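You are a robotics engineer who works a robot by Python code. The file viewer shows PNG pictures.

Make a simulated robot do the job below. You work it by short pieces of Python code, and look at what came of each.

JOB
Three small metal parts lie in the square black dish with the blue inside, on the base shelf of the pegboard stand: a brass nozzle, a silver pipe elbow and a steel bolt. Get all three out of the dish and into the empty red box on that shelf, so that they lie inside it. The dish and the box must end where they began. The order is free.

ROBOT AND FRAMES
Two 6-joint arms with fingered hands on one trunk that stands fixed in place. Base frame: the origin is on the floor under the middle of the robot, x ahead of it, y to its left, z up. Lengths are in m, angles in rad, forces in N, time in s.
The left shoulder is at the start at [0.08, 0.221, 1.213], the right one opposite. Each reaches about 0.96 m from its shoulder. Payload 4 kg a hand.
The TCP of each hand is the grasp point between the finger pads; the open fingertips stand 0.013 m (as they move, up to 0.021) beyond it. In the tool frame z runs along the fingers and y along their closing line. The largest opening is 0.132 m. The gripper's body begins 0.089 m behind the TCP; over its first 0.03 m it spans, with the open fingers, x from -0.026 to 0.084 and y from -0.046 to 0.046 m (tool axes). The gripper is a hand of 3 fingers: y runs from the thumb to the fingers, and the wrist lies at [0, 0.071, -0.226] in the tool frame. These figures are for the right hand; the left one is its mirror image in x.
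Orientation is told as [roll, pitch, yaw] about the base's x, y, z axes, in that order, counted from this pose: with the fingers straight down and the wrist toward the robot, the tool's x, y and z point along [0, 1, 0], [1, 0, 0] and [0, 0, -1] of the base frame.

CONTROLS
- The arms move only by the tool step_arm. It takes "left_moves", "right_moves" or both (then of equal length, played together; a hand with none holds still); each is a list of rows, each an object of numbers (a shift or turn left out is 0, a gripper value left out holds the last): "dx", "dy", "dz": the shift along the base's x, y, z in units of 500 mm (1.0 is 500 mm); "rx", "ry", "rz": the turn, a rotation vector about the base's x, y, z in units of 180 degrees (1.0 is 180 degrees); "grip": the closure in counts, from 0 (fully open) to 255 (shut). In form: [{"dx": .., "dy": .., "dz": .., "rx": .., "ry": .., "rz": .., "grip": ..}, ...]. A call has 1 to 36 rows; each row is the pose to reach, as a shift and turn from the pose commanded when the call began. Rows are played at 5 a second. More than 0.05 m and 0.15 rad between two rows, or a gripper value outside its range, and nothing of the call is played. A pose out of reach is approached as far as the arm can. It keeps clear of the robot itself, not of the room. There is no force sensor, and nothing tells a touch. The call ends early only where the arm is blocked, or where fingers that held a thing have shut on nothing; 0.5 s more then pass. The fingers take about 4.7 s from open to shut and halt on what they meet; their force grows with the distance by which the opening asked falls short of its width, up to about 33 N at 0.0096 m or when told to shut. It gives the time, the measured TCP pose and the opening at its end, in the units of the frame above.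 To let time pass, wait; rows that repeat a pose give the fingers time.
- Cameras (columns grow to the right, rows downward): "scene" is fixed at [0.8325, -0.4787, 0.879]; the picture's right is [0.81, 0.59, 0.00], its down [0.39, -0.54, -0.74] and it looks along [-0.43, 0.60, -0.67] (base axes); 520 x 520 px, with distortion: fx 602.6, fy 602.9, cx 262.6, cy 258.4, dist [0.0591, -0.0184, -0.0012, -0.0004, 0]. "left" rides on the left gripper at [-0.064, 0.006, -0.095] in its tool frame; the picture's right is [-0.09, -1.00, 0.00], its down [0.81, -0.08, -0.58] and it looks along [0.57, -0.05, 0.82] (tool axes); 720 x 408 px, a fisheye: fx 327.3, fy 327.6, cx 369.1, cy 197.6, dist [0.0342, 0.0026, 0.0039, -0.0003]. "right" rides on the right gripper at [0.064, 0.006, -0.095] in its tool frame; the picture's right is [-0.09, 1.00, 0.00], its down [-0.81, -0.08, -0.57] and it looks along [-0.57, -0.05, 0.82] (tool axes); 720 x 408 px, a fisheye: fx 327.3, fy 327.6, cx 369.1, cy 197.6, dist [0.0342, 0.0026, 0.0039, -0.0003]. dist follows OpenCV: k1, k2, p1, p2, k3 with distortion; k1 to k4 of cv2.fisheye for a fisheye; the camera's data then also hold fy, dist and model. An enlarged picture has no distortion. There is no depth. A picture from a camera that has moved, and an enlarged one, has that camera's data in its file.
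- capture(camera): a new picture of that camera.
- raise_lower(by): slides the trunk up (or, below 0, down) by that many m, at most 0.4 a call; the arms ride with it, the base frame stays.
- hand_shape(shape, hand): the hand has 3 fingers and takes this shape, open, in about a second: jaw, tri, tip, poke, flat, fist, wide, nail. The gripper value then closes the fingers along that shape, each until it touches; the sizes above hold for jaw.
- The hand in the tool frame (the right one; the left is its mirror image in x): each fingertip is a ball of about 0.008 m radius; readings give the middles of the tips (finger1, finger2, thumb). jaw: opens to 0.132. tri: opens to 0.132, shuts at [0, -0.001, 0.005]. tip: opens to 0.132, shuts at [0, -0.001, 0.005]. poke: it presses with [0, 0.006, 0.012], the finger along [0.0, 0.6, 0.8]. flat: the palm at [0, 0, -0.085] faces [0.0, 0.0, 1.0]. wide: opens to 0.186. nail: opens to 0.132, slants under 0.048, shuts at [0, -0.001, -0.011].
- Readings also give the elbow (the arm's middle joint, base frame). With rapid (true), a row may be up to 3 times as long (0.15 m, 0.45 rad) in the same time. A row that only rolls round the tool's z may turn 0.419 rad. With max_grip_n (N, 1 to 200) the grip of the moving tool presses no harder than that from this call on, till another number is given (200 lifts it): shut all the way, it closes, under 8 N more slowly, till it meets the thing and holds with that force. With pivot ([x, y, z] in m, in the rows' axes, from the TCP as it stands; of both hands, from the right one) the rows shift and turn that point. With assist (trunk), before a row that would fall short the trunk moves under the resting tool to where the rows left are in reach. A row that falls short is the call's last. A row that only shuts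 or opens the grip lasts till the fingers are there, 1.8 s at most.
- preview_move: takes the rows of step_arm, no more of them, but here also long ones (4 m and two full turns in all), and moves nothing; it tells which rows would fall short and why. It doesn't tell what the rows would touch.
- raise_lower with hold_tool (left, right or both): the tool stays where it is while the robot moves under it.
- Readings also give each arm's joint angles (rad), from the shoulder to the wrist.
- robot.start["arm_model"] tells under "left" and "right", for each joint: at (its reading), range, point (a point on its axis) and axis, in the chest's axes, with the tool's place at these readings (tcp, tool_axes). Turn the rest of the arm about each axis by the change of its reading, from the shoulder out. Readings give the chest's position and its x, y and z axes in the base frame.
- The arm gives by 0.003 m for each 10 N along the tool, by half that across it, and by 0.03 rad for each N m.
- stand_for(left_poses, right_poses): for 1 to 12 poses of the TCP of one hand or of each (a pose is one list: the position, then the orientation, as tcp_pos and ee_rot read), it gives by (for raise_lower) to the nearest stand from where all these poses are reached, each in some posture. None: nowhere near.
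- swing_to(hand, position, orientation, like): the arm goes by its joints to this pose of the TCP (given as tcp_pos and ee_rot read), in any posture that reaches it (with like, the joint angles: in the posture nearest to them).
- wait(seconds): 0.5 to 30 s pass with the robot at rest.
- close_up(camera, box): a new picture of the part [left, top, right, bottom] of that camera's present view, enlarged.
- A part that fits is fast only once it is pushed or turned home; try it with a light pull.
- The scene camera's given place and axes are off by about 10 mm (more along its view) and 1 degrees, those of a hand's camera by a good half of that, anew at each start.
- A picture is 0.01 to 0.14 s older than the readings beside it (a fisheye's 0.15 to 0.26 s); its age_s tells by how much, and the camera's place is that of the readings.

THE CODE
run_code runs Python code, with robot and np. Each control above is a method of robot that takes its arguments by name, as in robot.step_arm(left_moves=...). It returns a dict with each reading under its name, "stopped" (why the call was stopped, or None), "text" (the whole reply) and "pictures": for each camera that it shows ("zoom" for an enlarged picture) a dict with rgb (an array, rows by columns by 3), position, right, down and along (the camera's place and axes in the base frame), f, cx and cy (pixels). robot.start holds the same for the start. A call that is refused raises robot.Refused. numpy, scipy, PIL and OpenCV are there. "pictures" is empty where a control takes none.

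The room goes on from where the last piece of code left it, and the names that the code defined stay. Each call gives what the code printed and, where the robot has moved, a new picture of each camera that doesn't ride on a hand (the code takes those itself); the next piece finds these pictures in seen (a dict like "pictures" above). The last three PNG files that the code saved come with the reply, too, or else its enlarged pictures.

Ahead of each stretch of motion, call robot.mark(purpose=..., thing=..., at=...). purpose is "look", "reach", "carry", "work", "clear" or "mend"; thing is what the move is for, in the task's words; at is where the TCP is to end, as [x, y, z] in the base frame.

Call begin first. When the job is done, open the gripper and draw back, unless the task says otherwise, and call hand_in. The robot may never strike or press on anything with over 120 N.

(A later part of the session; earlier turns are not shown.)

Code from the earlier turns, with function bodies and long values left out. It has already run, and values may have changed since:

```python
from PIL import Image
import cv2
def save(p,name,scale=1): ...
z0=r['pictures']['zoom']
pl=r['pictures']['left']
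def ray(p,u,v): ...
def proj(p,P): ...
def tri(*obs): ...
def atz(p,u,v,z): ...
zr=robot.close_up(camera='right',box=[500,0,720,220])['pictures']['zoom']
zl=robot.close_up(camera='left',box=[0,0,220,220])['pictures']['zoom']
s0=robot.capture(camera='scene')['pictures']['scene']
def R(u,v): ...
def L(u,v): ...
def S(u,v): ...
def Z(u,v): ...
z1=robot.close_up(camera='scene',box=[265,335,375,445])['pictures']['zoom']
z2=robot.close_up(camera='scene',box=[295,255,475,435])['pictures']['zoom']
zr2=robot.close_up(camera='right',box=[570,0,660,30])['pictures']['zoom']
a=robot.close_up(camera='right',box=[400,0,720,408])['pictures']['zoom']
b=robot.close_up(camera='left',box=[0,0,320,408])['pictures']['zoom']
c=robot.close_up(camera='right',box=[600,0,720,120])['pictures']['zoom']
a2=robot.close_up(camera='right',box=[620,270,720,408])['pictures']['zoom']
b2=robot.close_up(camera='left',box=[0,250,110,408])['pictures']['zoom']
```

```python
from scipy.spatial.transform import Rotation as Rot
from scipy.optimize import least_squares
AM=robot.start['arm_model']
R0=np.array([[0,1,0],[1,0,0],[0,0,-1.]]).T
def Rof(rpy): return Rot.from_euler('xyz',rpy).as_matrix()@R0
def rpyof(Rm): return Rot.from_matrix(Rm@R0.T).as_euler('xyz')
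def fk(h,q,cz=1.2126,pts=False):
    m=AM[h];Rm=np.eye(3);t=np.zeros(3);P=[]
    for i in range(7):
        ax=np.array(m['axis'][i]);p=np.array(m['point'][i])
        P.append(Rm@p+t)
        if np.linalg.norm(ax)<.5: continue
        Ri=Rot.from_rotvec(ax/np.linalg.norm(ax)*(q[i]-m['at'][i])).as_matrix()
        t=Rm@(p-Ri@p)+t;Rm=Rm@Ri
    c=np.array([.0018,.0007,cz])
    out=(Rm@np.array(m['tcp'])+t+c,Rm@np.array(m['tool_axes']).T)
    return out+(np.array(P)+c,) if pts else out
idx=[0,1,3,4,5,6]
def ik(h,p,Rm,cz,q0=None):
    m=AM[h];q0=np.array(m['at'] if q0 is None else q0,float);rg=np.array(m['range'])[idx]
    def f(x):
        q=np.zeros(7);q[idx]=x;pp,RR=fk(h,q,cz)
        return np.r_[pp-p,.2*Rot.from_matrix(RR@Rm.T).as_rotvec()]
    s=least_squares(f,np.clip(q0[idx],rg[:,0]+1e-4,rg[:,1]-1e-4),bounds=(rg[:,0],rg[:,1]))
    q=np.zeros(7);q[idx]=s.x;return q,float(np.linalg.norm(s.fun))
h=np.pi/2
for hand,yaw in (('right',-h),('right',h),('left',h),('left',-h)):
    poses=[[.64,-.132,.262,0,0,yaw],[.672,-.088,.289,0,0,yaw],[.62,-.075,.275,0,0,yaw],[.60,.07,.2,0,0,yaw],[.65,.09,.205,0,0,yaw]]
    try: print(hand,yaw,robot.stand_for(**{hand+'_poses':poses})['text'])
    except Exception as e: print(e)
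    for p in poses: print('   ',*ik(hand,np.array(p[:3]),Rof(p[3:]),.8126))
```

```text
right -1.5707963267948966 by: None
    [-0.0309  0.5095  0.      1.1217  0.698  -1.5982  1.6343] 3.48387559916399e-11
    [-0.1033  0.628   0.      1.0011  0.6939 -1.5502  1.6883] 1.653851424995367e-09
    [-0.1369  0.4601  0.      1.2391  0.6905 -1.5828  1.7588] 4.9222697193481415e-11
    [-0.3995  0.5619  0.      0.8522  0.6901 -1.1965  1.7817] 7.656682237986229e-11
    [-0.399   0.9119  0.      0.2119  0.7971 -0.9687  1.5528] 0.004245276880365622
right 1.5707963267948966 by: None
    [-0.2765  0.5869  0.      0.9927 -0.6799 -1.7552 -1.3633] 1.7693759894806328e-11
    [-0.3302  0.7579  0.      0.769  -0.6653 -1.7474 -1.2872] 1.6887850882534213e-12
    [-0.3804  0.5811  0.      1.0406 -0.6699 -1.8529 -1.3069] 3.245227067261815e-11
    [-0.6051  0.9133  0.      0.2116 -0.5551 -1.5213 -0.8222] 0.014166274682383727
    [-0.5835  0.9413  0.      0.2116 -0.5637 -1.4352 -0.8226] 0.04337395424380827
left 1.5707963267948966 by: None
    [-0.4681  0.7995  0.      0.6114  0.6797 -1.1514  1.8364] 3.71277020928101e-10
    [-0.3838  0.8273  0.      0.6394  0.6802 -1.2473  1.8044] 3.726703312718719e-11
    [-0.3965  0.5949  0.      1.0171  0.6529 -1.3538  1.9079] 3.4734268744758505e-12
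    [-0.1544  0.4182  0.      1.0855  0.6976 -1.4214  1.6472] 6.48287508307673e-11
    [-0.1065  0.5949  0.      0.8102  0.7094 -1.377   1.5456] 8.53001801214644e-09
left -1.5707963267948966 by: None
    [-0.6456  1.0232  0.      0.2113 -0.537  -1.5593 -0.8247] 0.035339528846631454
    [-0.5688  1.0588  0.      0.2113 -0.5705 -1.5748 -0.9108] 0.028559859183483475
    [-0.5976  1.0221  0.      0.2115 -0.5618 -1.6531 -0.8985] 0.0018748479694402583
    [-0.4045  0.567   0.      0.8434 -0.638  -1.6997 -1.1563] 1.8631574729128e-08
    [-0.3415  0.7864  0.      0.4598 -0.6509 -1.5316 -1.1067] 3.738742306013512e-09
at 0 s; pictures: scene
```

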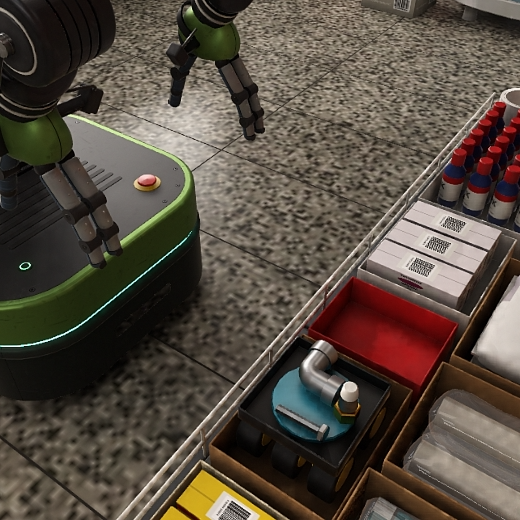

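```python
print('estop',*tri(S(293,358),(pl,546,97)))
for p,rpy in (([.38,.2,.44],[0,-.7,0]),([.40,.2,.42],[0,-.8,0]),([.40,.22,.44],[0,-.9,0]),([.36,.2,.44],[0,-.5,.8]),([.36,.2,.44],[0,-.3,1.2]),([.36,.2,.44],[0,0,1.57]),([.42,.22,.40],[0,-.7,0])):
    print(p,rpy)
    q=None
    for cz in (1.2126,1.0,.8126,.77):
        q,e=ik('left',np.array(p),Rof(rpy),cz,q);print('   ',cz,q,round(e,4))
q=None
for p,yaw,cz in (([.5,-.14,.48],-1.2,1.2126),([.59,-.09,.47],-2.356,1.2126),([.58,-.09,.48],-2.2,1.2126),([.58,-.09,.48],-2.2,.8126),([.62,-.07,.36],-2.356,.8126),([.62,-.07,.275],-2.356,.8126),([.65,.07,.205],-2.356,.8126),([.66,.08,.205],-2.356,.8126),([.6,.11,.205],-1.57,.8126)):
    q,e=ik('right',np.array(p),Rof([0,0,yaw]),cz,q);print(p,yaw,cz,q,round(e,4))
```

```text
estop [0.1298 0.1382 0.2466] [0.0035, 0.0035]
[0.38, 0.2, 0.44] [0, -0.7, 0]
    1.2126 [-0.1035 -0.3147  0.      1.4225 -0.0002 -1.1075  0.1035] 0.0
    1.0 [-0.1034 -0.4661  0.      2.1752 -0.0002 -1.7088  0.1034] 0.0
    0.8126 [-0.1132 -0.4153  0.      2.5656 -0.0111 -2.0071  0.1097] 0.0447
    0.77 [-0.1294 -0.366   0.      2.5656 -0.029  -2.0071  0.1225] 0.077
[0.4, 0.2, 0.42] [0, -0.8, 0]
    1.2126 [-0.1041 -0.2666  0.      1.2787 -0.0133 -0.9124  0.1117] 0.0
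    1.0 [-0.1041 -0.4685  0.      2.0889 -0.0105 -1.5206  0.1041] 0.0
    0.8126 [-0.1048 -0.3959  0.      2.5656 -0.0135 -2.0071  0.0973] 0.0142
    0.77 [-0.1171 -0.3479  0.      2.5656 -0.0279 -2.0071  0.1066] 0.0436
[0.4, 0.22, 0.44] [0, -0.9, 0]
    1.2126 [-0.0085 -0.3306  0.      1.3538 -0.0024 -0.8229  0.01  ] 0.0
    1.0 [-0.0087 -0.5296  0.      2.1466 -0.0019 -1.4167  0.0087] 0.0
    0.8126 [-0.0095 -0.3615  0.      2.5656 -0.0029 -2.0071  0.0084] 0.0203
    0.77 [-0.0114 -0.3099  0.      2.5656 -0.0051 -2.0071  0.0099] 0.0528
[0.36, 0.2, 0.44] [0, -0.5, 0.8]
    1.2126 [-0.2176 -0.2275  0.      1.4006  0.1757 -1.284   0.9585] 0.0
    1.0 [-0.2174 -0.3385  0.      2.129   0.1776 -1.8924  1.0652] 0.0
    0.8126 [-0.2945 -0.3844  0.      2.5656  0.1235 -2.0071  1.1648] 0.0669
    0.77 [-0.3439 -0.337   0.      2.5656  0.0623 -2.0071  1.2043] 0.0949
[0.36, 0.2, 0.44] [0, -0.3, 1.2]
    1.2126 [-0.074  -0.1646  0.      1.3599  0.3909 -1.3375  1.1555] 0.0
    1.0 [-0.074  -0.2612  0.      2.0818  0.405  -1.9166  1.3948] 0.0
    0.8126 [-0.1475 -0.3073  0.      2.5656  0.3986 -2.0071  1.5952] 0.0697
    0.77 [-0.1641 -0.2508  0.      2.5656  0.3953 -2.0071  1.647 ] 0.0952
[0.36, 0.2, 0.44] [0, 0, 1.57]
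    1.2126 [ 0.1742 -0.1408  0.      1.3017  0.7022 -1.3679  1.1751] 0.0
    1.0 [ 0.1739 -0.2561  0.      2.0458  0.7187 -1.851   1.5818] 0.0
    0.8126 [ 0.1382 -0.2065  0.      2.5177  0.8209 -2.0071  1.9731] 0.0476
    0.77 [ 0.1571 -0.1594  0.      2.5656  0.8911 -2.0071  2.0661] 0.0662
[0.42, 0.22, 0.4] [0, -0.7, 0]
    1.2126 [-0.0064 -0.1483  0.      1.1412 -0.0001 -0.9927  0.0065] 0.0
    1.0 [-0.0065 -0.3569  0.      1.9861 -0.0001 -1.6289  0.0065] 0.0
    0.8126 [-0.0067 -0.3418  0.      2.4674 -0.0004 -2.0071  0.0065] 0.0261
    0.77 [-0.0068 -0.3563  0.      2.5609 -0.0005 -2.0071  0.0064] 0.0436
[0.5, -0.14, 0.48] -1.2 1.2126 [-0.0318  0.2774  0.      0.9281  0.6533 -1.4977  1.0836] 0.0
[0.59, -0.09, 0.47] -2.356 1.2126 [-0.1726  0.384   0.      0.7317  0.6794 -0.6295  2.0691] 0.0
[0.58, -0.09, 0.48] -2.2 1.2126 [-0.158   0.3468  0.      0.824   0.7089 -0.7714  1.9385] 0.0
[0.58, -0.09, 0.48] -2.2 0.8126 [-0.1577  0.4426  0.      1.9123  0.4839 -1.7924  2.6046] 0.0
[0.62, -0.07, 0.36] -2.356 0.8126 [-0.2015  0.375   0.      1.6227  0.368  -1.4002  2.6078] 0.0
[0.62, -0.07, 0.275] -2.356 0.8126 [-0.2016  0.3281  0.      1.4399  0.3923 -1.1868  2.5194] 0.0
[0.65, 0.07, 0.205] -2.356 0.8126 [-0.4329  0.5926  0.      0.8146  0.3258 -0.7683  2.6289] 0.0
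[0.66, 0.08, 0.205] -2.356 0.8126 [-0.4412  0.6576  0.      0.7001  0.3364 -0.7188  2.6165] 0.0
[0.6, 0.11, 0.205] -1.57 0.8126 [-0.463   0.6323  0.      0.7453  0.6905 -1.129   1.8082] 0.0
at 0 s; pictures: none, as the robot has not moved
```

```python
def topview(p,z,x0,x1,y0,y1,res=0.0002):
    # picture: right = +x, up = +y
    xs=np.arange(x0,x1,res);ys=np.arange(y1,y0,-res)
    X,Y=np.meshgrid(xs,ys);P=np.stack([X.ravel(),Y.ravel(),np.full(X.size,z)],1)
    if p.get('model') is None:
        Q=P-p['position'];w=Q@p['along'];uv=np.stack([p['f']*(Q@p['right'])/w+p['cx'],p['f']*(Q@p['down'])/w+p['cy']],1)
    else: uv=proj(p,P)
    uv=uv.reshape(X.shape+(2,)).astype(np.float32)
    im=cv2.remap(np.ascontiguousarray(p['rgb']),uv[...,0],uv[...,1],cv2.INTER_CUBIC)
    for x in np.arange(np.ceil(x0*100),x1*100):
        c=int(round((x/100-x0)/res));
        if c<im.shape[1]: im[::4,c]=(255,255,0);cv2.putText(im,'%d'%x,(c+2,14),0,.45,(255,255,0),1)
    for y in np.arange(np.ceil(y0*100),y1*100):
        c=int(round((y1-y/100)/res));
        if c<im.shape[0]: im[c,::4]=(255,255,0);cv2.putText(im,'%d'%y,(2,c-2),0,.45,(255,255,0),1)
    return im
Image.fromarray(topview(z1,.274,.55,.72,-.17,-.01)).save('t1.png')
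Image.fromarray(topview(c,.274,.55,.72,-.17,-.01)).save('t2.png')
def Z1(u,v): return (z1,u/2,v/2)
def R2(u,v): return (zr2,u/1.5,v/1.5)
for n,o in dict(hexb1=[Z1(711,836),R2(958,133)],hexb0=[Z1(643,741),R2(883,60)],hd1=[Z1(543,922),R2(888,451)],hd2=[Z1(587,856),R2(940,341)],hd3=[Z1(509,904),R2(833,452)],hd4=[Z1(554,838),R2(877,350)],tip1=[Z1(101,692),R2(323,496)],tip2=[Z1(118,667),R2(342,459)]).items(): print(n,*tri(*o))
q=None
for cz in (1.2126,1.0,.8126,.78):
    q,e=ik('left',np.array([.46,.25,.42]),Rof([0,-.9,0]),cz,q);print('   ',cz,q,round(e,4),fk('left',q,cz,True)[2][[3,5]].ravel())
```

```text
hexb1 [ 0.6735 -0.1038  0.2571] [0.0007, 0.0007]
hexb0 [ 0.6596 -0.0962  0.2567] [0.0002, 0.0002]
hd1 [ 0.6676 -0.1366  0.2745] [0.0009, 0.0009]
hd2 [ 0.6672 -0.1257  0.2746] [0.0007, 0.0007]
hd3 [ 0.6624 -0.1359  0.2725] [0.001, 0.001]
hd4 [ 0.662  -0.1253  0.2726] [0.0013, 0.0013]
tip1 [ 0.6025 -0.1348  0.264 ] [0.0004, 0.0004]
tip2 [ 0.6026 -0.131   0.265 ] [0.0003, 0.0003]
    1.2126 [ 0.1148 -0.1427  0.      1.1268  0.0321 -0.7853 -0.1353] 0.0 [0.0648 0.2198 0.8362 0.3273 0.25   0.6156]
    1.0 [ 0.1145 -0.3562  0.      1.9785  0.0229 -1.4233 -0.1157] 0.0 [-0.0141  0.2107  0.6354  0.3273  0.25    0.6156]
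    0.8126 [ 0.1144 -0.2323  0.      2.4454  0.0251 -2.0071 -0.1013] 0.0015 [0.0314 0.216  0.4391 0.3259 0.2498 0.6141]
    0.78 [ 0.1147 -0.2355  0.      2.5105  0.0272 -2.0071 -0.0986] 0.0152 [0.0303 0.2158 0.4067 0.3134 0.2485 0.5997]
at 0 s; pictures: t1.png, t2.png
```

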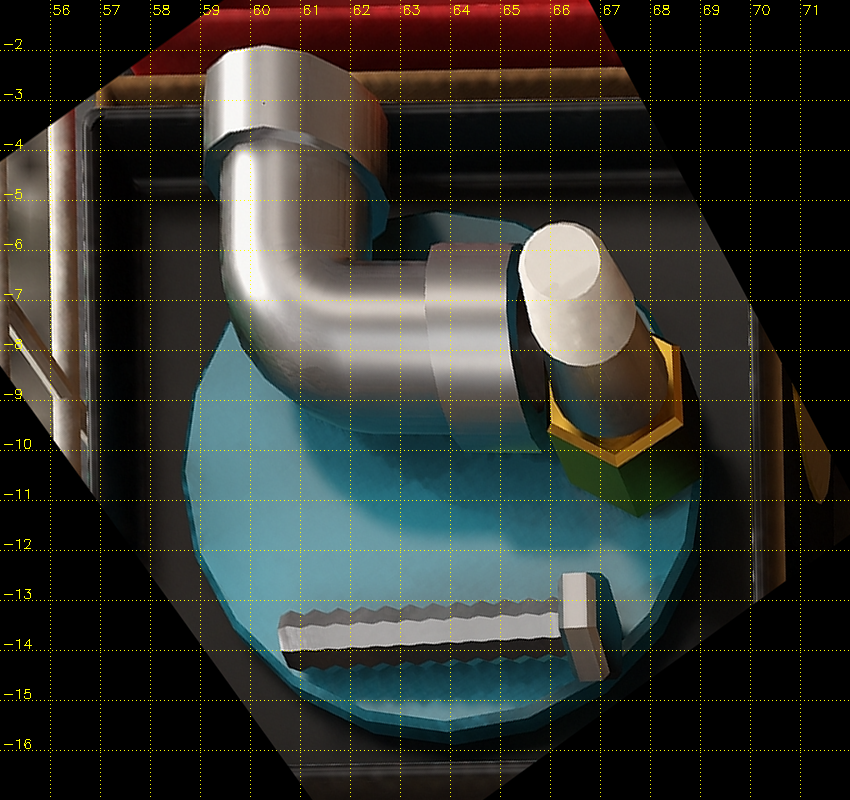

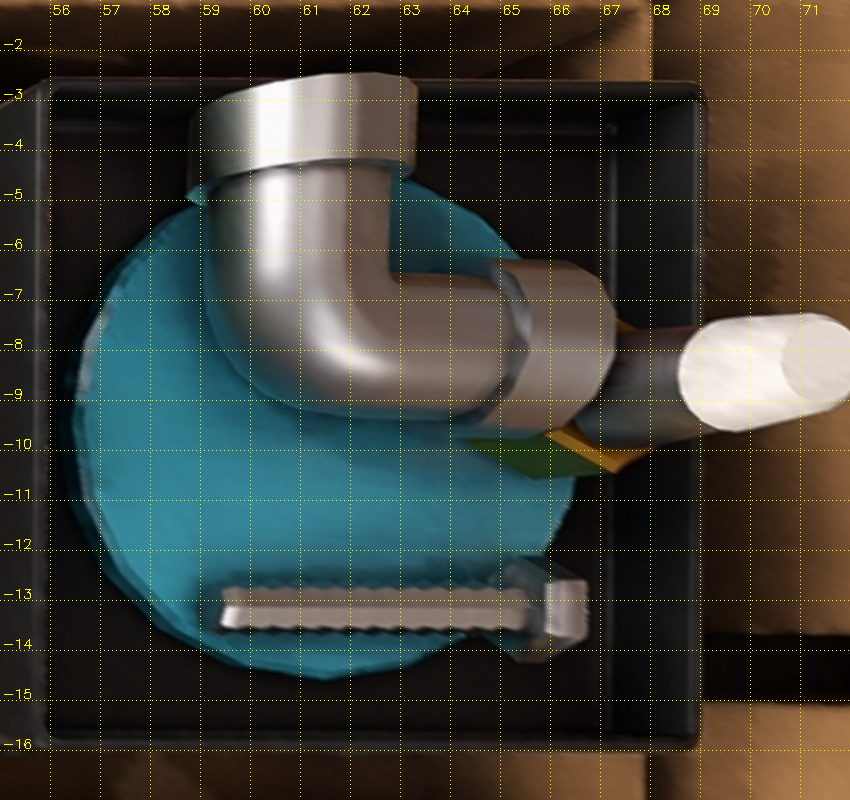

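```python
cmd={hh:[np.array(robot.start[hh+'_tcp_pos'],float),Rof([0,0,0]),0] for hh in ('left','right')}
def g_of(op): return int(round(255*(1-op/0.132)))
def ease(n,a=0.25):
    # trapezoid profile
    t=np.arange(1,n+1)/n;v=1/(1-a)
    return np.where(t<a,v*t*t/(2*a),np.where(t>1-a,1-v*(1-t)**2/(2*a),v*(t-a/2)))
def mkrow(hand,p,Rm,g=None):
    p0,R0_,_=cmd[hand];d=(np.array(p)-p0)/.5;rv=Rot.from_matrix(Rm@R0_.T).as_rotvec()/np.pi
    r=dict(dx=float(d[0]),dy=float(d[1]),dz=float(d[2]),rx=float(rv[0]),ry=float(rv[1]),rz=float(rv[2]))
    if g is not None: r['grip']=int(round(g))
    return r
def line(hand,p,Rm,n,g=None):
    p0,Ra,g0=cmd[hand];rv=Rot.from_matrix(Rm@Ra.T).as_rotvec()
    return [(p0+(np.array(p)-p0)*s,Rot.from_rotvec(rv*s).as_matrix()@Ra,None if g is None else g0+(g-g0)*s) for s in ease(n)]
def rows(hand,path): return [mkrow(hand,*w) for w in path]
def go(right=None,left=None,**kw):
    a={}
    if right: a['right_moves']=rows('right',right)
    if left: a['left_moves']=rows('left',left)
    r=robot.step_arm(**a,**kw)
    for hh,pa in (('right',right),('left',left)):
        if pa:
            gs=[w[2] for w in pa if w[2] is not None]
            cmd[hh]=[np.array(pa[-1][0],float),pa[-1][1],gs[-1] if gs else cmd[hh][2]]
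    show(r);return r
def show(r):
    global last;last=r
    print('stopped:',r['stopped'],'t',r['clock'])
    for k in ('right_tcp_pos','right_ee_rot','right_opening','right_fingertips','right_joint angles','left_tcp_pos','chest position'): print(' ',k,r.get(k))
PR=line('right',[.585,-.085,.475],Rof([0,0,-3*np.pi/4]),22,g_of(.055))
PL=line('left',[.47,.25,.42],Rof([0,-1.05,0]),22)
print(robot.preview_move(right_moves=rows('right',PR),left_moves=rows('left',PL))['text'])
q=None
for cz in (1.2126,1.0,.8126,.78):
    q,e=ik('left',np.array([.47,.25,.42]),Rof([0,-1.05,0]),cz,q);print('   ',cz,q,round(e,4),fk('left',q,cz,True)[2][[3,5]].ravel())
```

```text
every row is in reach
left fingertips at the last pose, as now bent (base frame): [[0.511, 0.239, 0.482], [0.511, 0.263, 0.482], [0.436, 0.251, 0.353]]
right fingertips at the last pose, as now bent (base frame): [[0.54, -0.146, 0.471], [0.524, -0.129, 0.471], [0.637, -0.032, 0.472]]
    1.2126 [ 0.1236 -0.1365  0.      1.0342  0.0808 -0.5514 -0.1851] 0.0 [0.0672 0.2199 0.8362 0.3095 0.25   0.5936]
    1.0 [ 0.1233 -0.3978  0.      1.9433  0.0452 -1.198  -0.1325] 0.0 [-0.029   0.208   0.6397  0.3095  0.25    0.5936]
    0.8126 [ 0.1231 -0.3129  0.      2.4415  0.043  -1.7805 -0.1068] 0.0 [0.0018 0.2119 0.4443 0.3095 0.25   0.5936]
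    0.78 [ 0.1231 -0.2581  0.      2.5077  0.0444 -1.9015 -0.1012] 0.0 [0.0219 0.2144 0.4079 0.3095 0.25   0.5936]
at 0 s; pictures: scene
```

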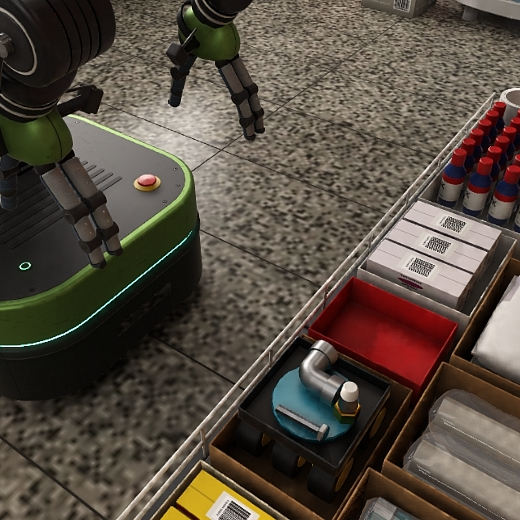

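```python
robot.mark(purpose='reach',thing='silver pipe elbow',at=[.615,-.073,.277])
PL=line('left',[.485,.255,.42],Rof([0,-1.0,0]),22)
r=go(right=PR,left=PL)
if r['stopped'] is None:
    r=robot.raise_lower(by=-0.4,hold_tool='both');print(r['text']);last=r
p1=robot.capture(camera='right')['pictures']['right'];save(p1,'p1.png',1.5)
```

```text
stopped: None t 5.8
  right_tcp_pos [0.5846, -0.0853, 0.4754]
  right_ee_rot [-0.004, -0.001, -2.357]
  right_opening 0.056
  right_fingertips [[0.0114, 0.0363, 0.0048], [-0.0121, 0.0359, 0.0051], [0.0006, -0.0367, 0.0044]]
  right_joint angles [-0.187, 0.347, 0.0, 0.813, 0.637, -0.656, 2.133]
  left_tcp_pos [0.4875, 0.2574, 0.4212]
  chest position [0.0027, 0.0002, 1.2137]
clock: 12.2
left_tcp_pos: [0.4852, 0.2566, 0.4213]
left_ee_rot: [0.004, -0.999, -0.003]
left_opening: 0.1318
left_shape: jaw
left_fingertips: [[-0.0128, 0.0747, 0.0046], [0.0112, 0.0741, 0.0049], [-0.0001, -0.0754, 0.004]]
left_joint angles: [0.14, -0.227, 0.0, 2.405, 0.042, -1.876, -0.122]
left_elbow: [0.0333, 0.2113, 0.439]
right_tcp_pos: [0.5851, -0.0854, 0.4761]
right_ee_rot: [-0.004, -0.001, -2.357]
right_opening: 0.056
right_shape: jaw
right_fingertips: [[0.0114, 0.0363, 0.0048], [-0.0121, 0.0359, 0.0051], [0.0006, -0.0367, 0.0044]]
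right_joint angles: [-0.185, 0.431, 0.0, 1.92, 0.377, -1.733, 2.726]
right_elbow: [0.2693, -0.1869, 0.4918]
trunk travel left (down, up): [-0.066, 0.774]
chest position: [0.0015, 0.0005, 0.8132]
chest axes: [[1.0, 0.0, -0.002], [0.0, 1.0, -0.0003], [0.002, 0.0003, 1.0]]
at 12 s; pictures: scene, p1.png
```

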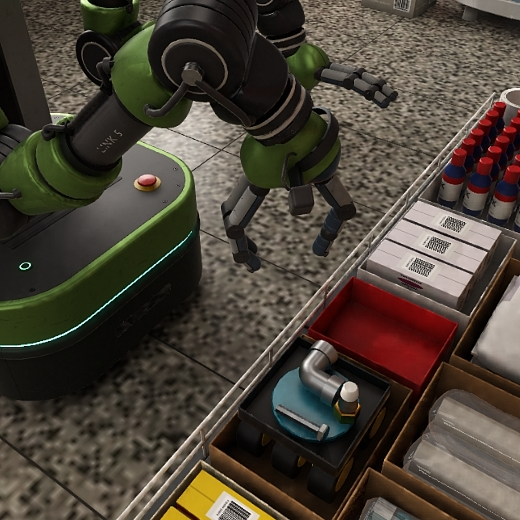

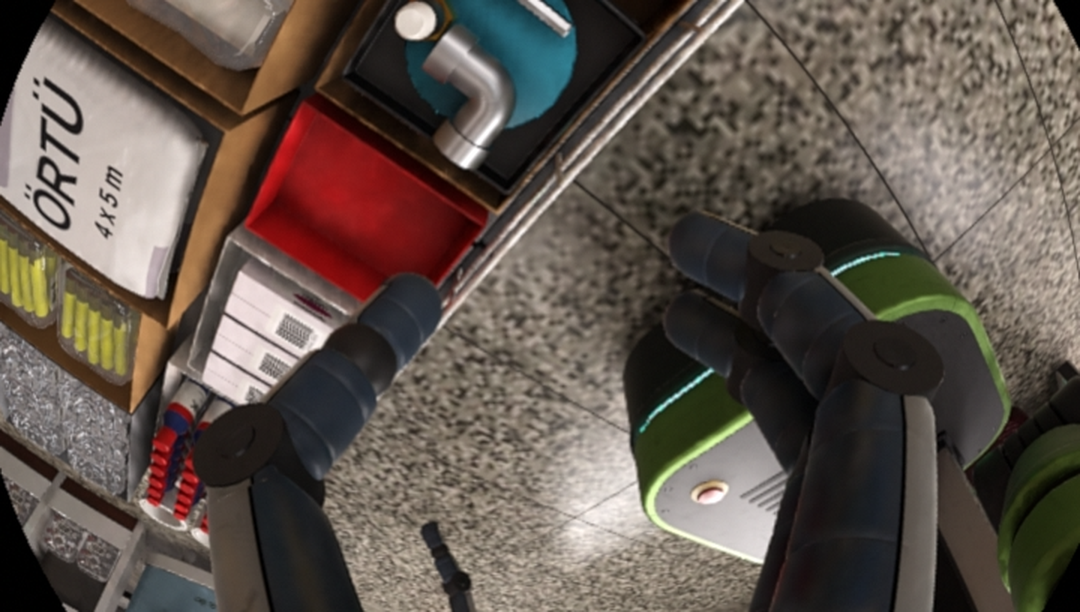

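```python
st1=last
h1=robot.close_up(camera='right',box=[220,0,440,140])['pictures']['zoom'];save(h1,'h1.png',1.5);print({k:v for k,v in h1.items() if k!='rgb'})
h1b=robot.close_up(camera='right',box=[150,50,340,230])['pictures']['zoom'];save(h1b,'h1b.png',1.5)
s1=robot.close_up(camera='scene',box=[205,120,375,290])['pictures']['zoom'];save(s1,'s1.png',2)
```

```text
{'position': array([ 0.6247, -0.1347,  0.5708]), 'right': array([-0.772 , -0.6356,  0.0011]), 'down': array([-0.5181,  0.6303,  0.5782]), 'along': array([-0.3683,  0.4457, -0.8159]), 'f': 901.3, 'cx': 496.8, 'cy': 769.2, 'age_s': 0.218}
at 12 s; pictures: h1.png, h1b.png, s1.png
```

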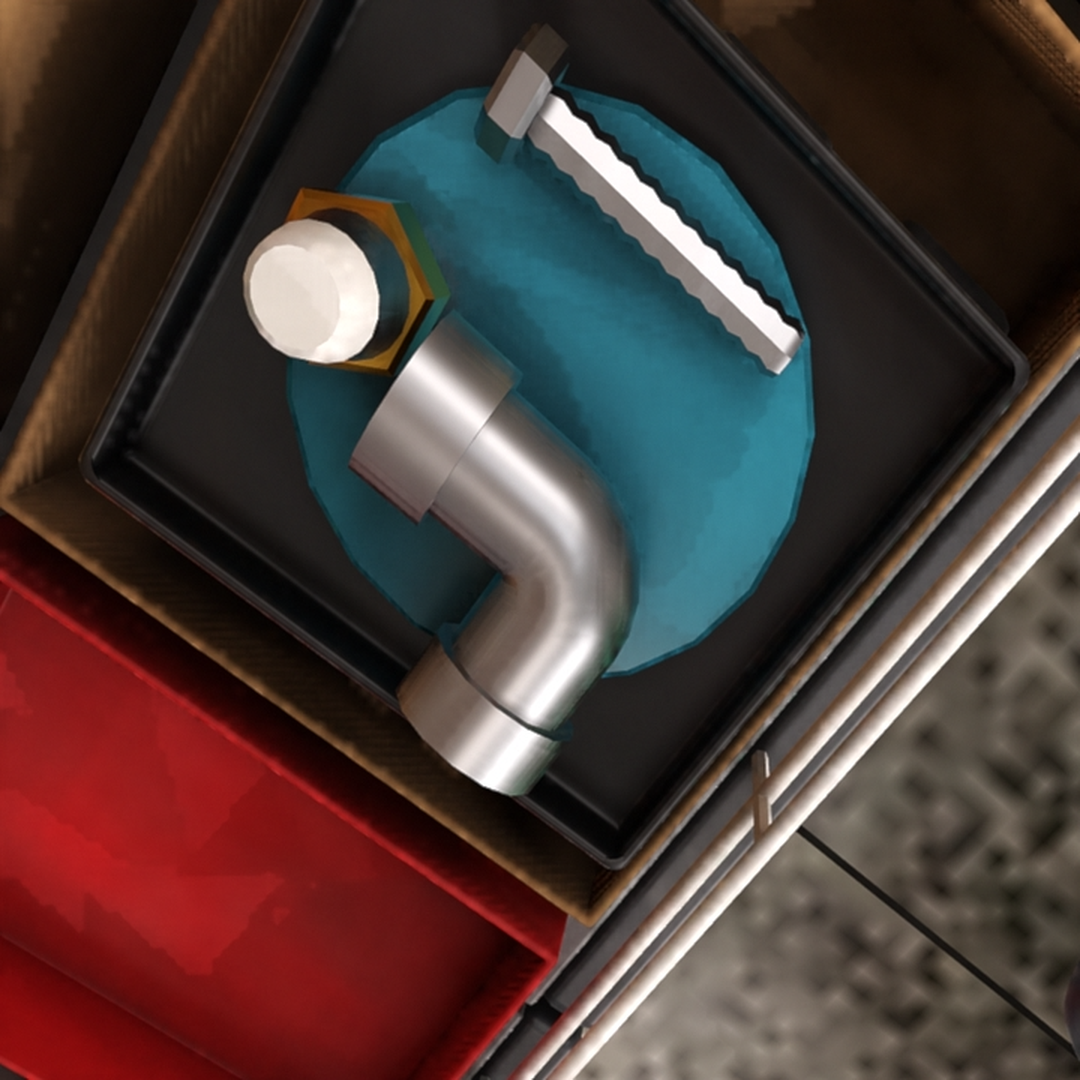

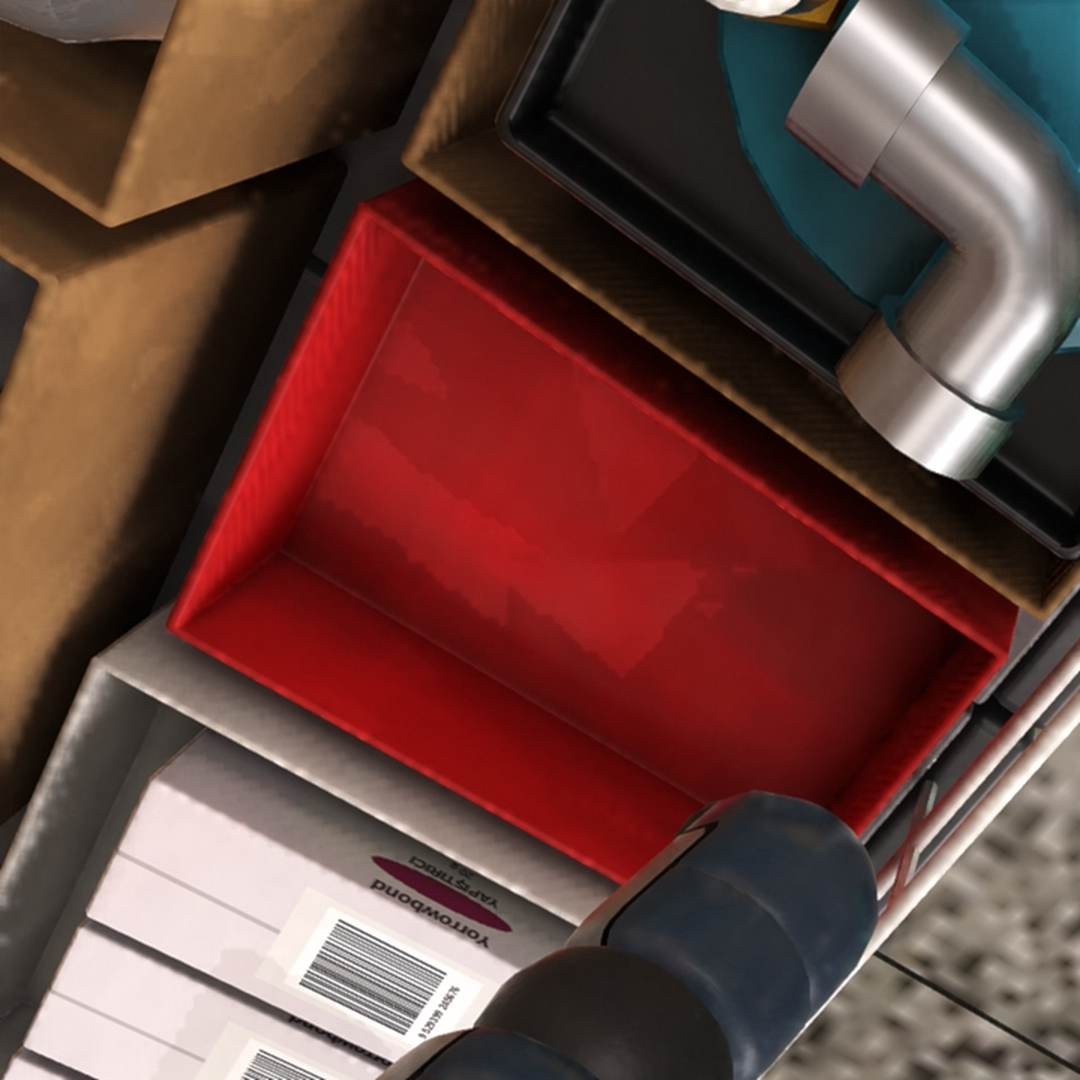

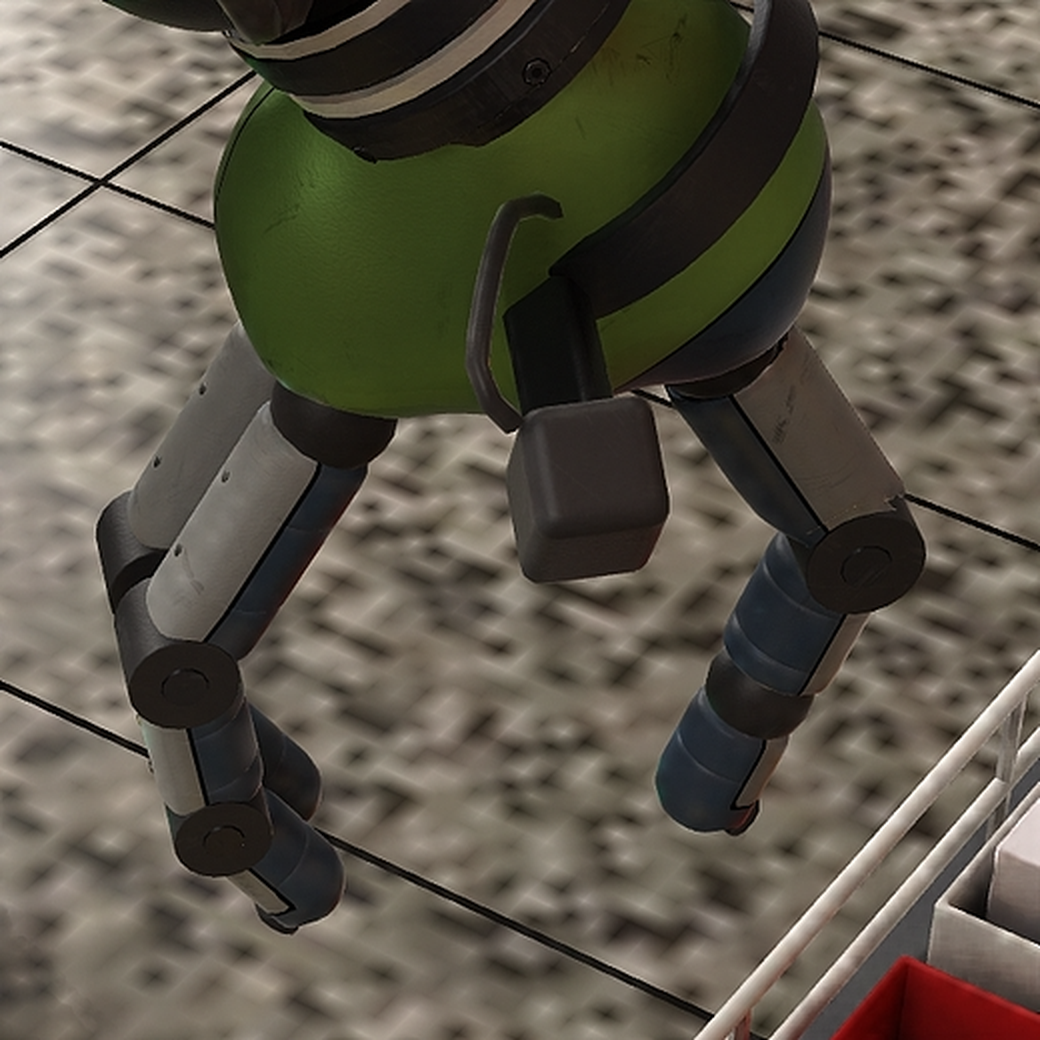

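```python
def tips(st):
    Rm=Rof(st['right_ee_rot']);return np.array(st['right_tcp_pos'])+np.array(st['right_fingertips'])@Rm.T
def ballpts(p,C,rad=.008,n=40):
    d=C-p['position'];D=np.linalg.norm(d);d/=D;a=np.cross(d,[0.3,.2,1]);a/=np.linalg.norm(a);b=np.cross(d,a)
    t=np.linspace(0,2*np.pi,n);return C-d*rad*rad/D+rad*np.sqrt(1-(rad/D)**2)*(np.outer(np.cos(t),a)+np.outer(np.sin(t),b))
def overlay(p,sets,name,sc=1.5,col=None):
    im=np.array(Image.fromarray(p['rgb']).resize((int(p['rgb'].shape[1]*sc),int(p['rgb'].shape[0]*sc)),Image.LANCZOS))
    for i,P in enumerate(sets):
        for u,v in (proj(p,P)+.5)*sc-.5:
            if abs(u)<5000 and abs(v)<5000: cv2.circle(im,(int(round(u)),int(round(v))),1,(0,255,0) if col is None else col[i],-1)
    Image.fromarray(im).save(name)
f1=robot.close_up(camera='right',box=[220,90,540,330])['pictures']['zoom']
overlay(f1,[ballpts(f1,C) for C in tips(st1)],'f1.png')
overlay(s1,[ballpts(s1,C) for C in tips(st1)],'s1.png',2)
print((proj(f1,tips(st1))+.5)*1.5,(proj(s1,tips(st1))+.5)*2)
```

```text
[[800.9863 334.7175]
 [781.7286 502.3619]
 [192.8708 467.8524]] [[329.0685 860.9479]
 [310.1027 768.7593]
 [748.1808 770.4497]]
at 12 s; pictures: f1.png, s1.png
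```

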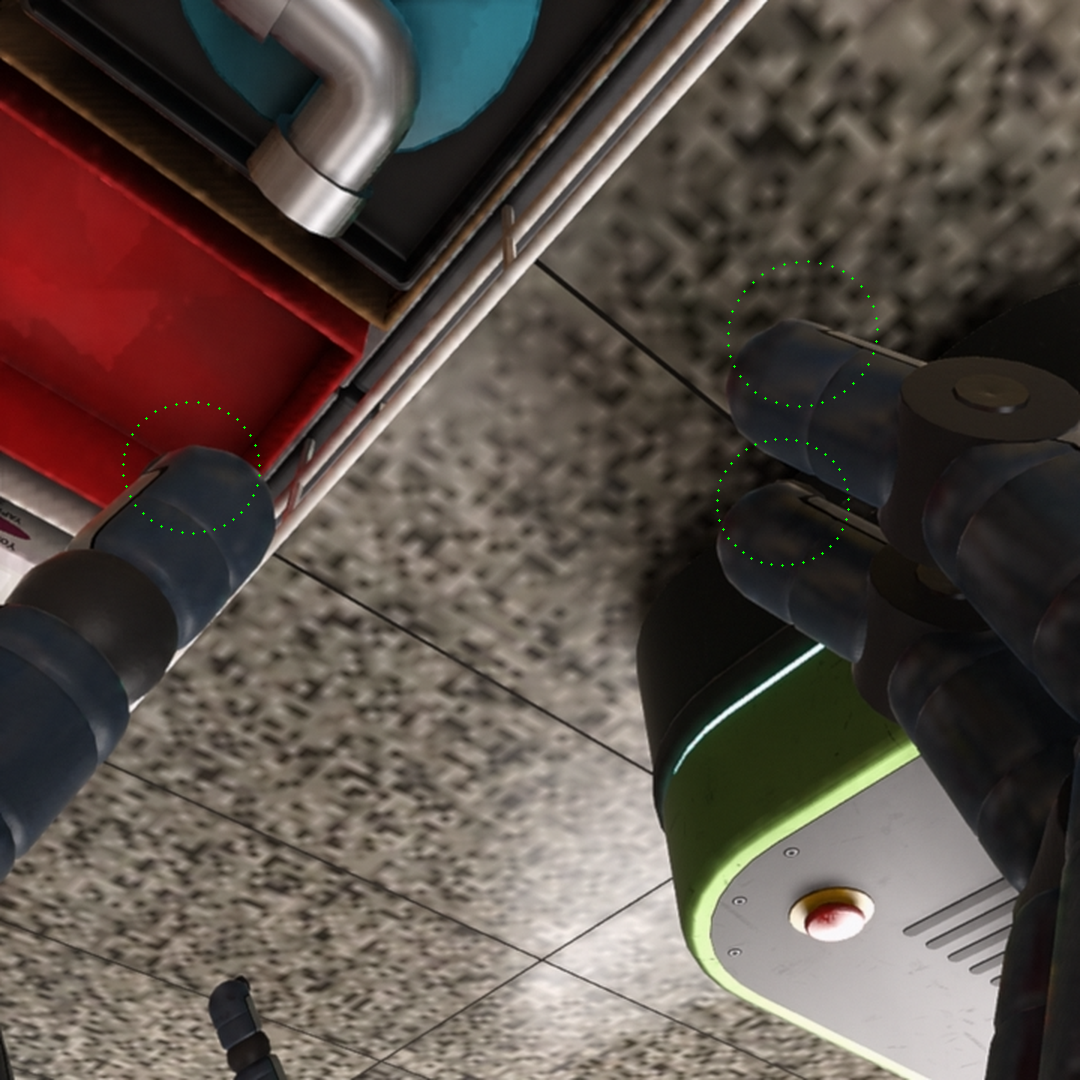

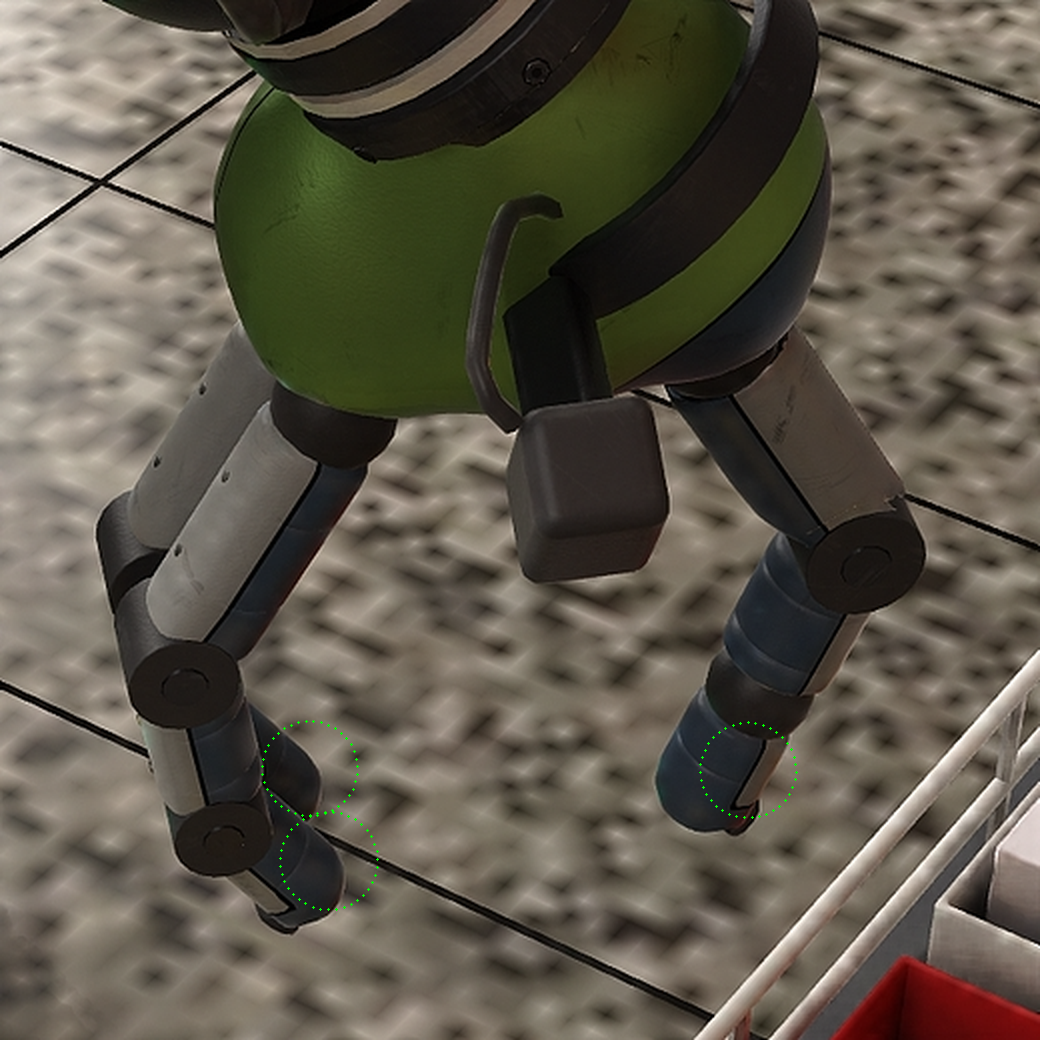

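```python
VIEWS={}
def addview(n,p,sc,cam,pose): VIEWS[n]=(p,sc,cam,pose)
for n,p,sc,cam,po in (('z0',z0,1,'s',None),('z1',z1,2,'s',None),('z2',z2,2,'s',None),('s0',s0,2,'s',None),('s1',s1,2,'s',None),('zr',zr,1.5,'r','r0'),('zr2',zr2,1.5,'r','r0'),('a',a,1.3,'r','r0'),('zl',zl,1.5,'l',None),('h1',h1,1.5,'r','r1'),('h1b',h1b,1.5,'r','r1'),('f1',f1,1.5,'r','r1')): addview(n,p,sc,cam,po)
OBS=dict(
hexb1=dict(z1=(711,836),zr2=(958,133),h1=(410,203)),
hexb0=dict(z1=(643,741),zr2=(883,60),h1=(450,294)),
hext1=dict(z1=(722,760),h1=(393,203)),hext0=dict(z1=(652,662),h1=(435,299),zr2=(1028,27)),hext2=dict(z1=(851,764),h1=(301,188)),
hd1=dict(z1=(543,922),zr2=(888,451),h1=(516,47)),hd2=dict(z1=(587,856),zr2=(940,341),h1=(483,106)),
tip1=dict(z1=(101,692),zr2=(323,496),h1=(802,337)),tip2=dict(z1=(118,667),zr2=(342,459),h1=(790,360)),
noztop=dict(z1=(808,491),h1=(297,296),zr=(862,440)),
A=dict(z0=(48,251),zr=(413,706),h1=(1024,359)),B=dict(z0=(203,70),zr=(535,270),h1=(616,869),zl=(297,247)),C=dict(z0=(444,191),zr=(922,215),h1=(82,472)),D=dict(z0=(303,413),zr=(681,677)),
r1=dict(z2=(79,427),zr=(490,127),zl=(509,500),h1b=(1008,655)),r2=dict(z2=(334,124),zl=(619,820)),r3=dict(z2=(944,399),zl=(309,783),h1b=(167,628)),r4=dict(z2=(727,757),zl=(78,437),zr=(978,52),h1b=(361,204)),
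rf3=dict(h1b=(284,550),zl=(397,768)),k1=dict(z2=(679,781),zr=(938,130),h1b=(404,160)),k2=dict(z2=(44,457),zr=(479,198),h1b=(1042,617)),w1=dict(z2=(1012,357),h1b=(95,660),zl=(304,815)))
T1=tips(st1);T0=tips(robot.start)
TL=np.array(robot.start['left_tcp_pos'])+np.array(robot.start['left_fingertips'])@Rof(robot.start['left_ee_rot']).T
KN=[('f1',T1[0],(799,393),.0006),('f1',T1[1],(781,545),.0006),('f1',T1[2],(204,513),.0006),('s1',T1[0],(296,878),.0008),('s1',T1[1],(274,782),.0008),('s1',T1[2],(706,783),.0008),
('s0',T0[0],(226,496),.002),('s0',T0[1],(191,519),.002),('s0',T0[2],(20,402),.002),('s0',TL[0],(497,263),.002),('s0',TL[1],(515,251),.002),('s0',TL[2],(350,198),.002),('a',T0[2],(334,480),.002),('a',T0[0],(612,438),.002)]
def corr(p,x,x2=None):
    A=np.stack([p['right'],p['down'],p['along']],1);U,_,V=np.linalg.svd(A);A=U@V
    if x2 is not None: x=x+x2
    q=dict(p);q['position']=p['position']+A@x[:3];A2=A@Rot.from_rotvec(x[3:]).as_matrix()
    q['right'],q['down'],q['along']=A2.T;return q
def bundle():
    global CAL,POSE,PTS
    names=list(OBS);poses=sorted({v[3] for v in VIEWS.values() if v[3]})
    def camray(vn,uv):
        p,sc,_,_=VIEWS[vn];q=dict(p);q['right'],q['down'],q['along']=np.eye(3)
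        return ray(q,(uv[0]+.5)/sc-.5,(uv[1]+.5)/sc-.5)[1]
    cr={(n,vn):camray(vn,uv) for n in names for vn,uv in OBS[n].items()};kr=[camray(k[0],k[2]) for k in KN]
    X0=np.array([tri(*[(VIEWS[vn][0],uv[0]/VIEWS[vn][1],uv[1]/VIEWS[vn][1]) for vn,uv in OBS[n].items()])[0] for n in names])
    def un(x): return dict(zip('srl',x[:18].reshape(3,6))),dict(zip(poses,x[18:18+6*len(poses)].reshape(-1,6))),x[18+6*len(poses):].reshape(-1,3)
    def res(q,X,d):
        c=np.stack([q['right'],q['down'],q['along']])@(X-q['position']);return np.cross(c,d)
    def f(x):
        cal,po,X=un(x);V={vn:corr(v[0],cal[v[2]],po.get(v[3])) for vn,v in VIEWS.items()};r=[]
        for n,P in zip(names,X):
            for vn in OBS[n]: r.append(res(V[vn],P,cr[n,vn])/(.0003 if n[:2] in('he','hd','ti') else .0009))
        for k,d in zip(KN,kr): r.append(res(corr(VIEWS[k[0]][0],cal[VIEWS[k[0]][2]]),k[1],d)/k[3])
        r+=[cal['s']/[.008,.008,.014,.015,.015,.015],cal['r']/[.005,.005,.007,.009,.009,.009],cal['l']/[.005,.005,.007,.009,.009,.009]]+[v/[.0006,.0006,.0006,.002,.002,.002] for v in po.values()]
        return np.concatenate(r)
    s=least_squares(f,np.r_[np.zeros(18+6*len(poses)),X0.ravel()],loss='soft_l1',f_scale=2,x_scale=.001)
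    CAL,POSE,X=un(s.x);PTS=dict(zip(names,X));print('rms',np.sqrt(np.mean(s.fun**2)),'max',np.abs(s.fun).max());print(CAL,POSE)
    for n in names: print(n,PTS[n])
def V(n): v=VIEWS[n];return corr(v[0],CAL[v[2]],POSE.get(v[3]))
bundle()
Image.fromarray(topview(V('z1'),.274,.55,.72,-.17,-.01)).save('t1.png')
Image.fromarray(topview(V('h1'),.274,.55,.72,-.17,-.01)).save('t2.png')
```

```text
rms 0.5363677839306927 max 2.1619486602068165
{'s': array([-0.0034, -0.0026, -0.0061, -0.0004,  0.0145,  0.0077]), 'r': array([-0.0015, -0.0067, -0.0023, -0.0062,  0.0075, -0.0052]), 'l': array([ 0.0006, -0.0009,  0.0096,  0.0046,  0.0059, -0.0161])} {'r0': array([ 0.0003, -0.0003,  0.    , -0.0007,  0.0009, -0.0002]), 'r1': array([-0.0002, -0.0001, -0.    ,  0.0008, -0.0003, -0.0002])}
hexb1 [ 0.6774 -0.0962  0.251 ]
hexb0 [ 0.6633 -0.0885  0.2506]
hext1 [ 0.6772 -0.0962  0.2675]
hext0 [ 0.6632 -0.089   0.2685]
hext2 [ 0.6909 -0.0876  0.268 ]
hd1 [ 0.6716 -0.1294  0.2691]
hd2 [ 0.6713 -0.1186  0.2691]
tip1 [ 0.6052 -0.1281  0.2593]
tip2 [ 0.605  -0.124   0.2603]
noztop [ 0.6766 -0.0798  0.3046]
A [ 0.5679 -0.1529  0.2605]
B [ 0.5661 -0.0149  0.2585]
C [ 0.703  -0.0139  0.2586]
D [ 0.7049 -0.1526  0.2592]
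r1 [0.555  0.0328 0.2217]
r2 [0.5548 0.1667 0.2219]
r3 [0.729  0.1667 0.2219]
r4 [0.7294 0.0334 0.2213]
rf3 [0.7253 0.163  0.1751]
k1 [0.7243 0.0164 0.2269]
k2 [0.5553 0.016  0.226 ]
w1 [0.7388 0.1845 0.2268]
at 12 s; pictures: t1.png, t2.png
```

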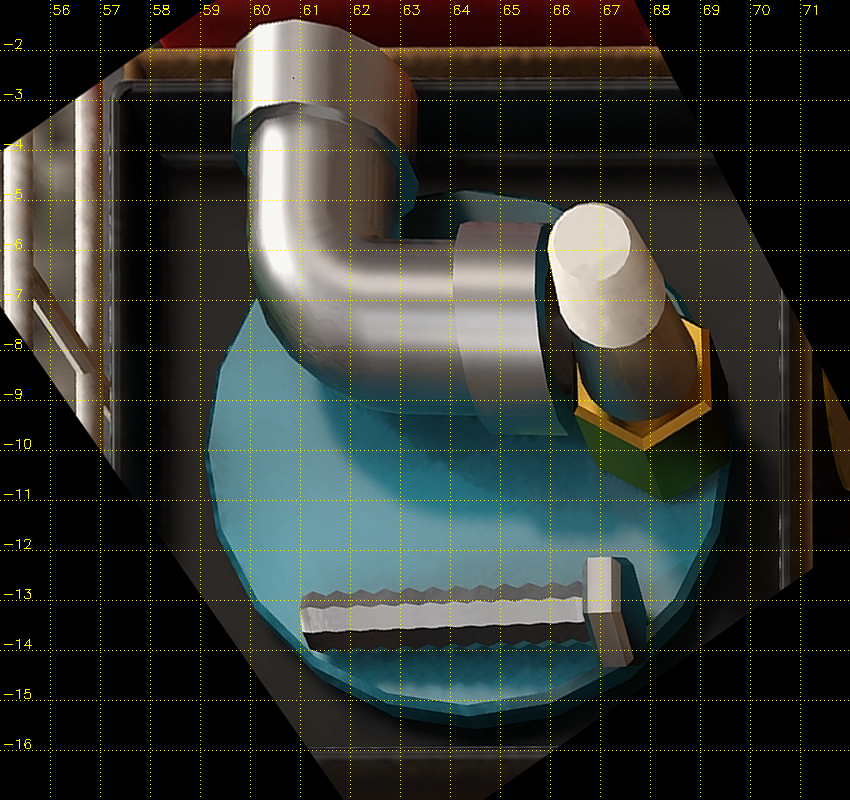

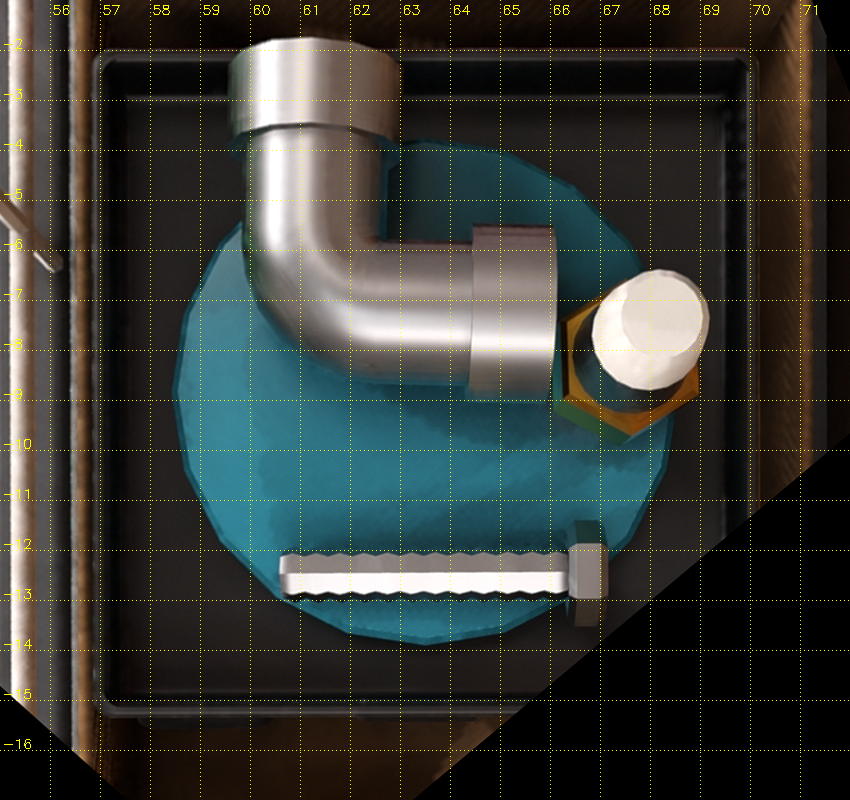

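```python
RE=Rof([0,0,-3*np.pi/4])
robot.mark(purpose='reach',thing='silver pipe elbow',at=[.6188,-.0652,.271])
r=go(right=line('right',[.6188,-.0652,.318],RE,8));st2=r
h2=robot.close_up(camera='right',box=[190,0,490,230])['pictures']['zoom'];addview('h2',h2,1.5,'r','r2');save(h2,'h2.png',1.5)
s2=robot.close_up(camera='scene',box=[230,290,400,460])['pictures']['zoom'];addview('s2',s2,2,'s',None)
overlay(V('s2'),[ballpts(V('s2'),C) for C in tips(st2)],'s2.png',2)
for n in ('hexb1','hexb0','hext1','hext0','hext2','hd1','hd2','tip1','tip2','noztop','A','B','C','r1','r2','r3','r4','k1','k2'): print(n,(proj(V('h2'),PTS[n])[0]+.5)*1.5-.5)
print((proj(V('s2'),tips(st2))+.5)*2-.5,(proj(V('h2'),tips(st2))+.5)*1.5-.5)
Image.fromarray(topview(V('h2'),.2675,.55,.72,-.17,-.01)).save('t2.png')
```

```text
stopped: None t 14.2
  right_tcp_pos [0.6191, -0.0649, 0.3172]
  right_ee_rot [-0.004, -0.003, -2.359]
  right_opening 0.0558
  right_fingertips [[0.0114, 0.0363, 0.0048], [-0.0121, 0.0359, 0.0051], [0.0006, -0.0367, 0.0044]]
  right_joint angles [-0.213, 0.346, 0.0, 1.541, 0.37, -1.293, 2.581]
  left_tcp_pos [0.4852, 0.2566, 0.4208]
  chest position [0.0014, 0.0005, 0.8133]
hexb1 [477.6574 245.4103]
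hexb0 [528.1699 363.8125]
hext1 [459.1089 256.2953]
hext0 [517.0637 384.6731]
hext2 [326.3761 235.4378]
hd1 [664.4409  26.2963]
hd2 [605.5611 122.1224]
tip1 [1005.2827  427.2145]
tip2 [986.1706 452.5761]
noztop [315.4969 435.0877]
A [1300.5955  465.0437]
B [695.5413 985.3719]
C [ 50.5453 590.8785]
r1 [ 605.6458 1009.1333]
r2 [ 357.474  1231.8889]
r3 [-224.9881  987.458 ]
r4 [-70.9865 616.4596]
k1 [-33.4454 579.4937]
k2 [643.9076 985.0158]
[[353.0881 451.1789]
 [331.1612 358.1323]
 [702.7293 357.9993]] [[958.2642 761.1421]
 [937.5333 916.194 ]
 [364.3593 880.0391]]
at 14 s; pictures: scene, h2.png, s2.png, t2.png
```

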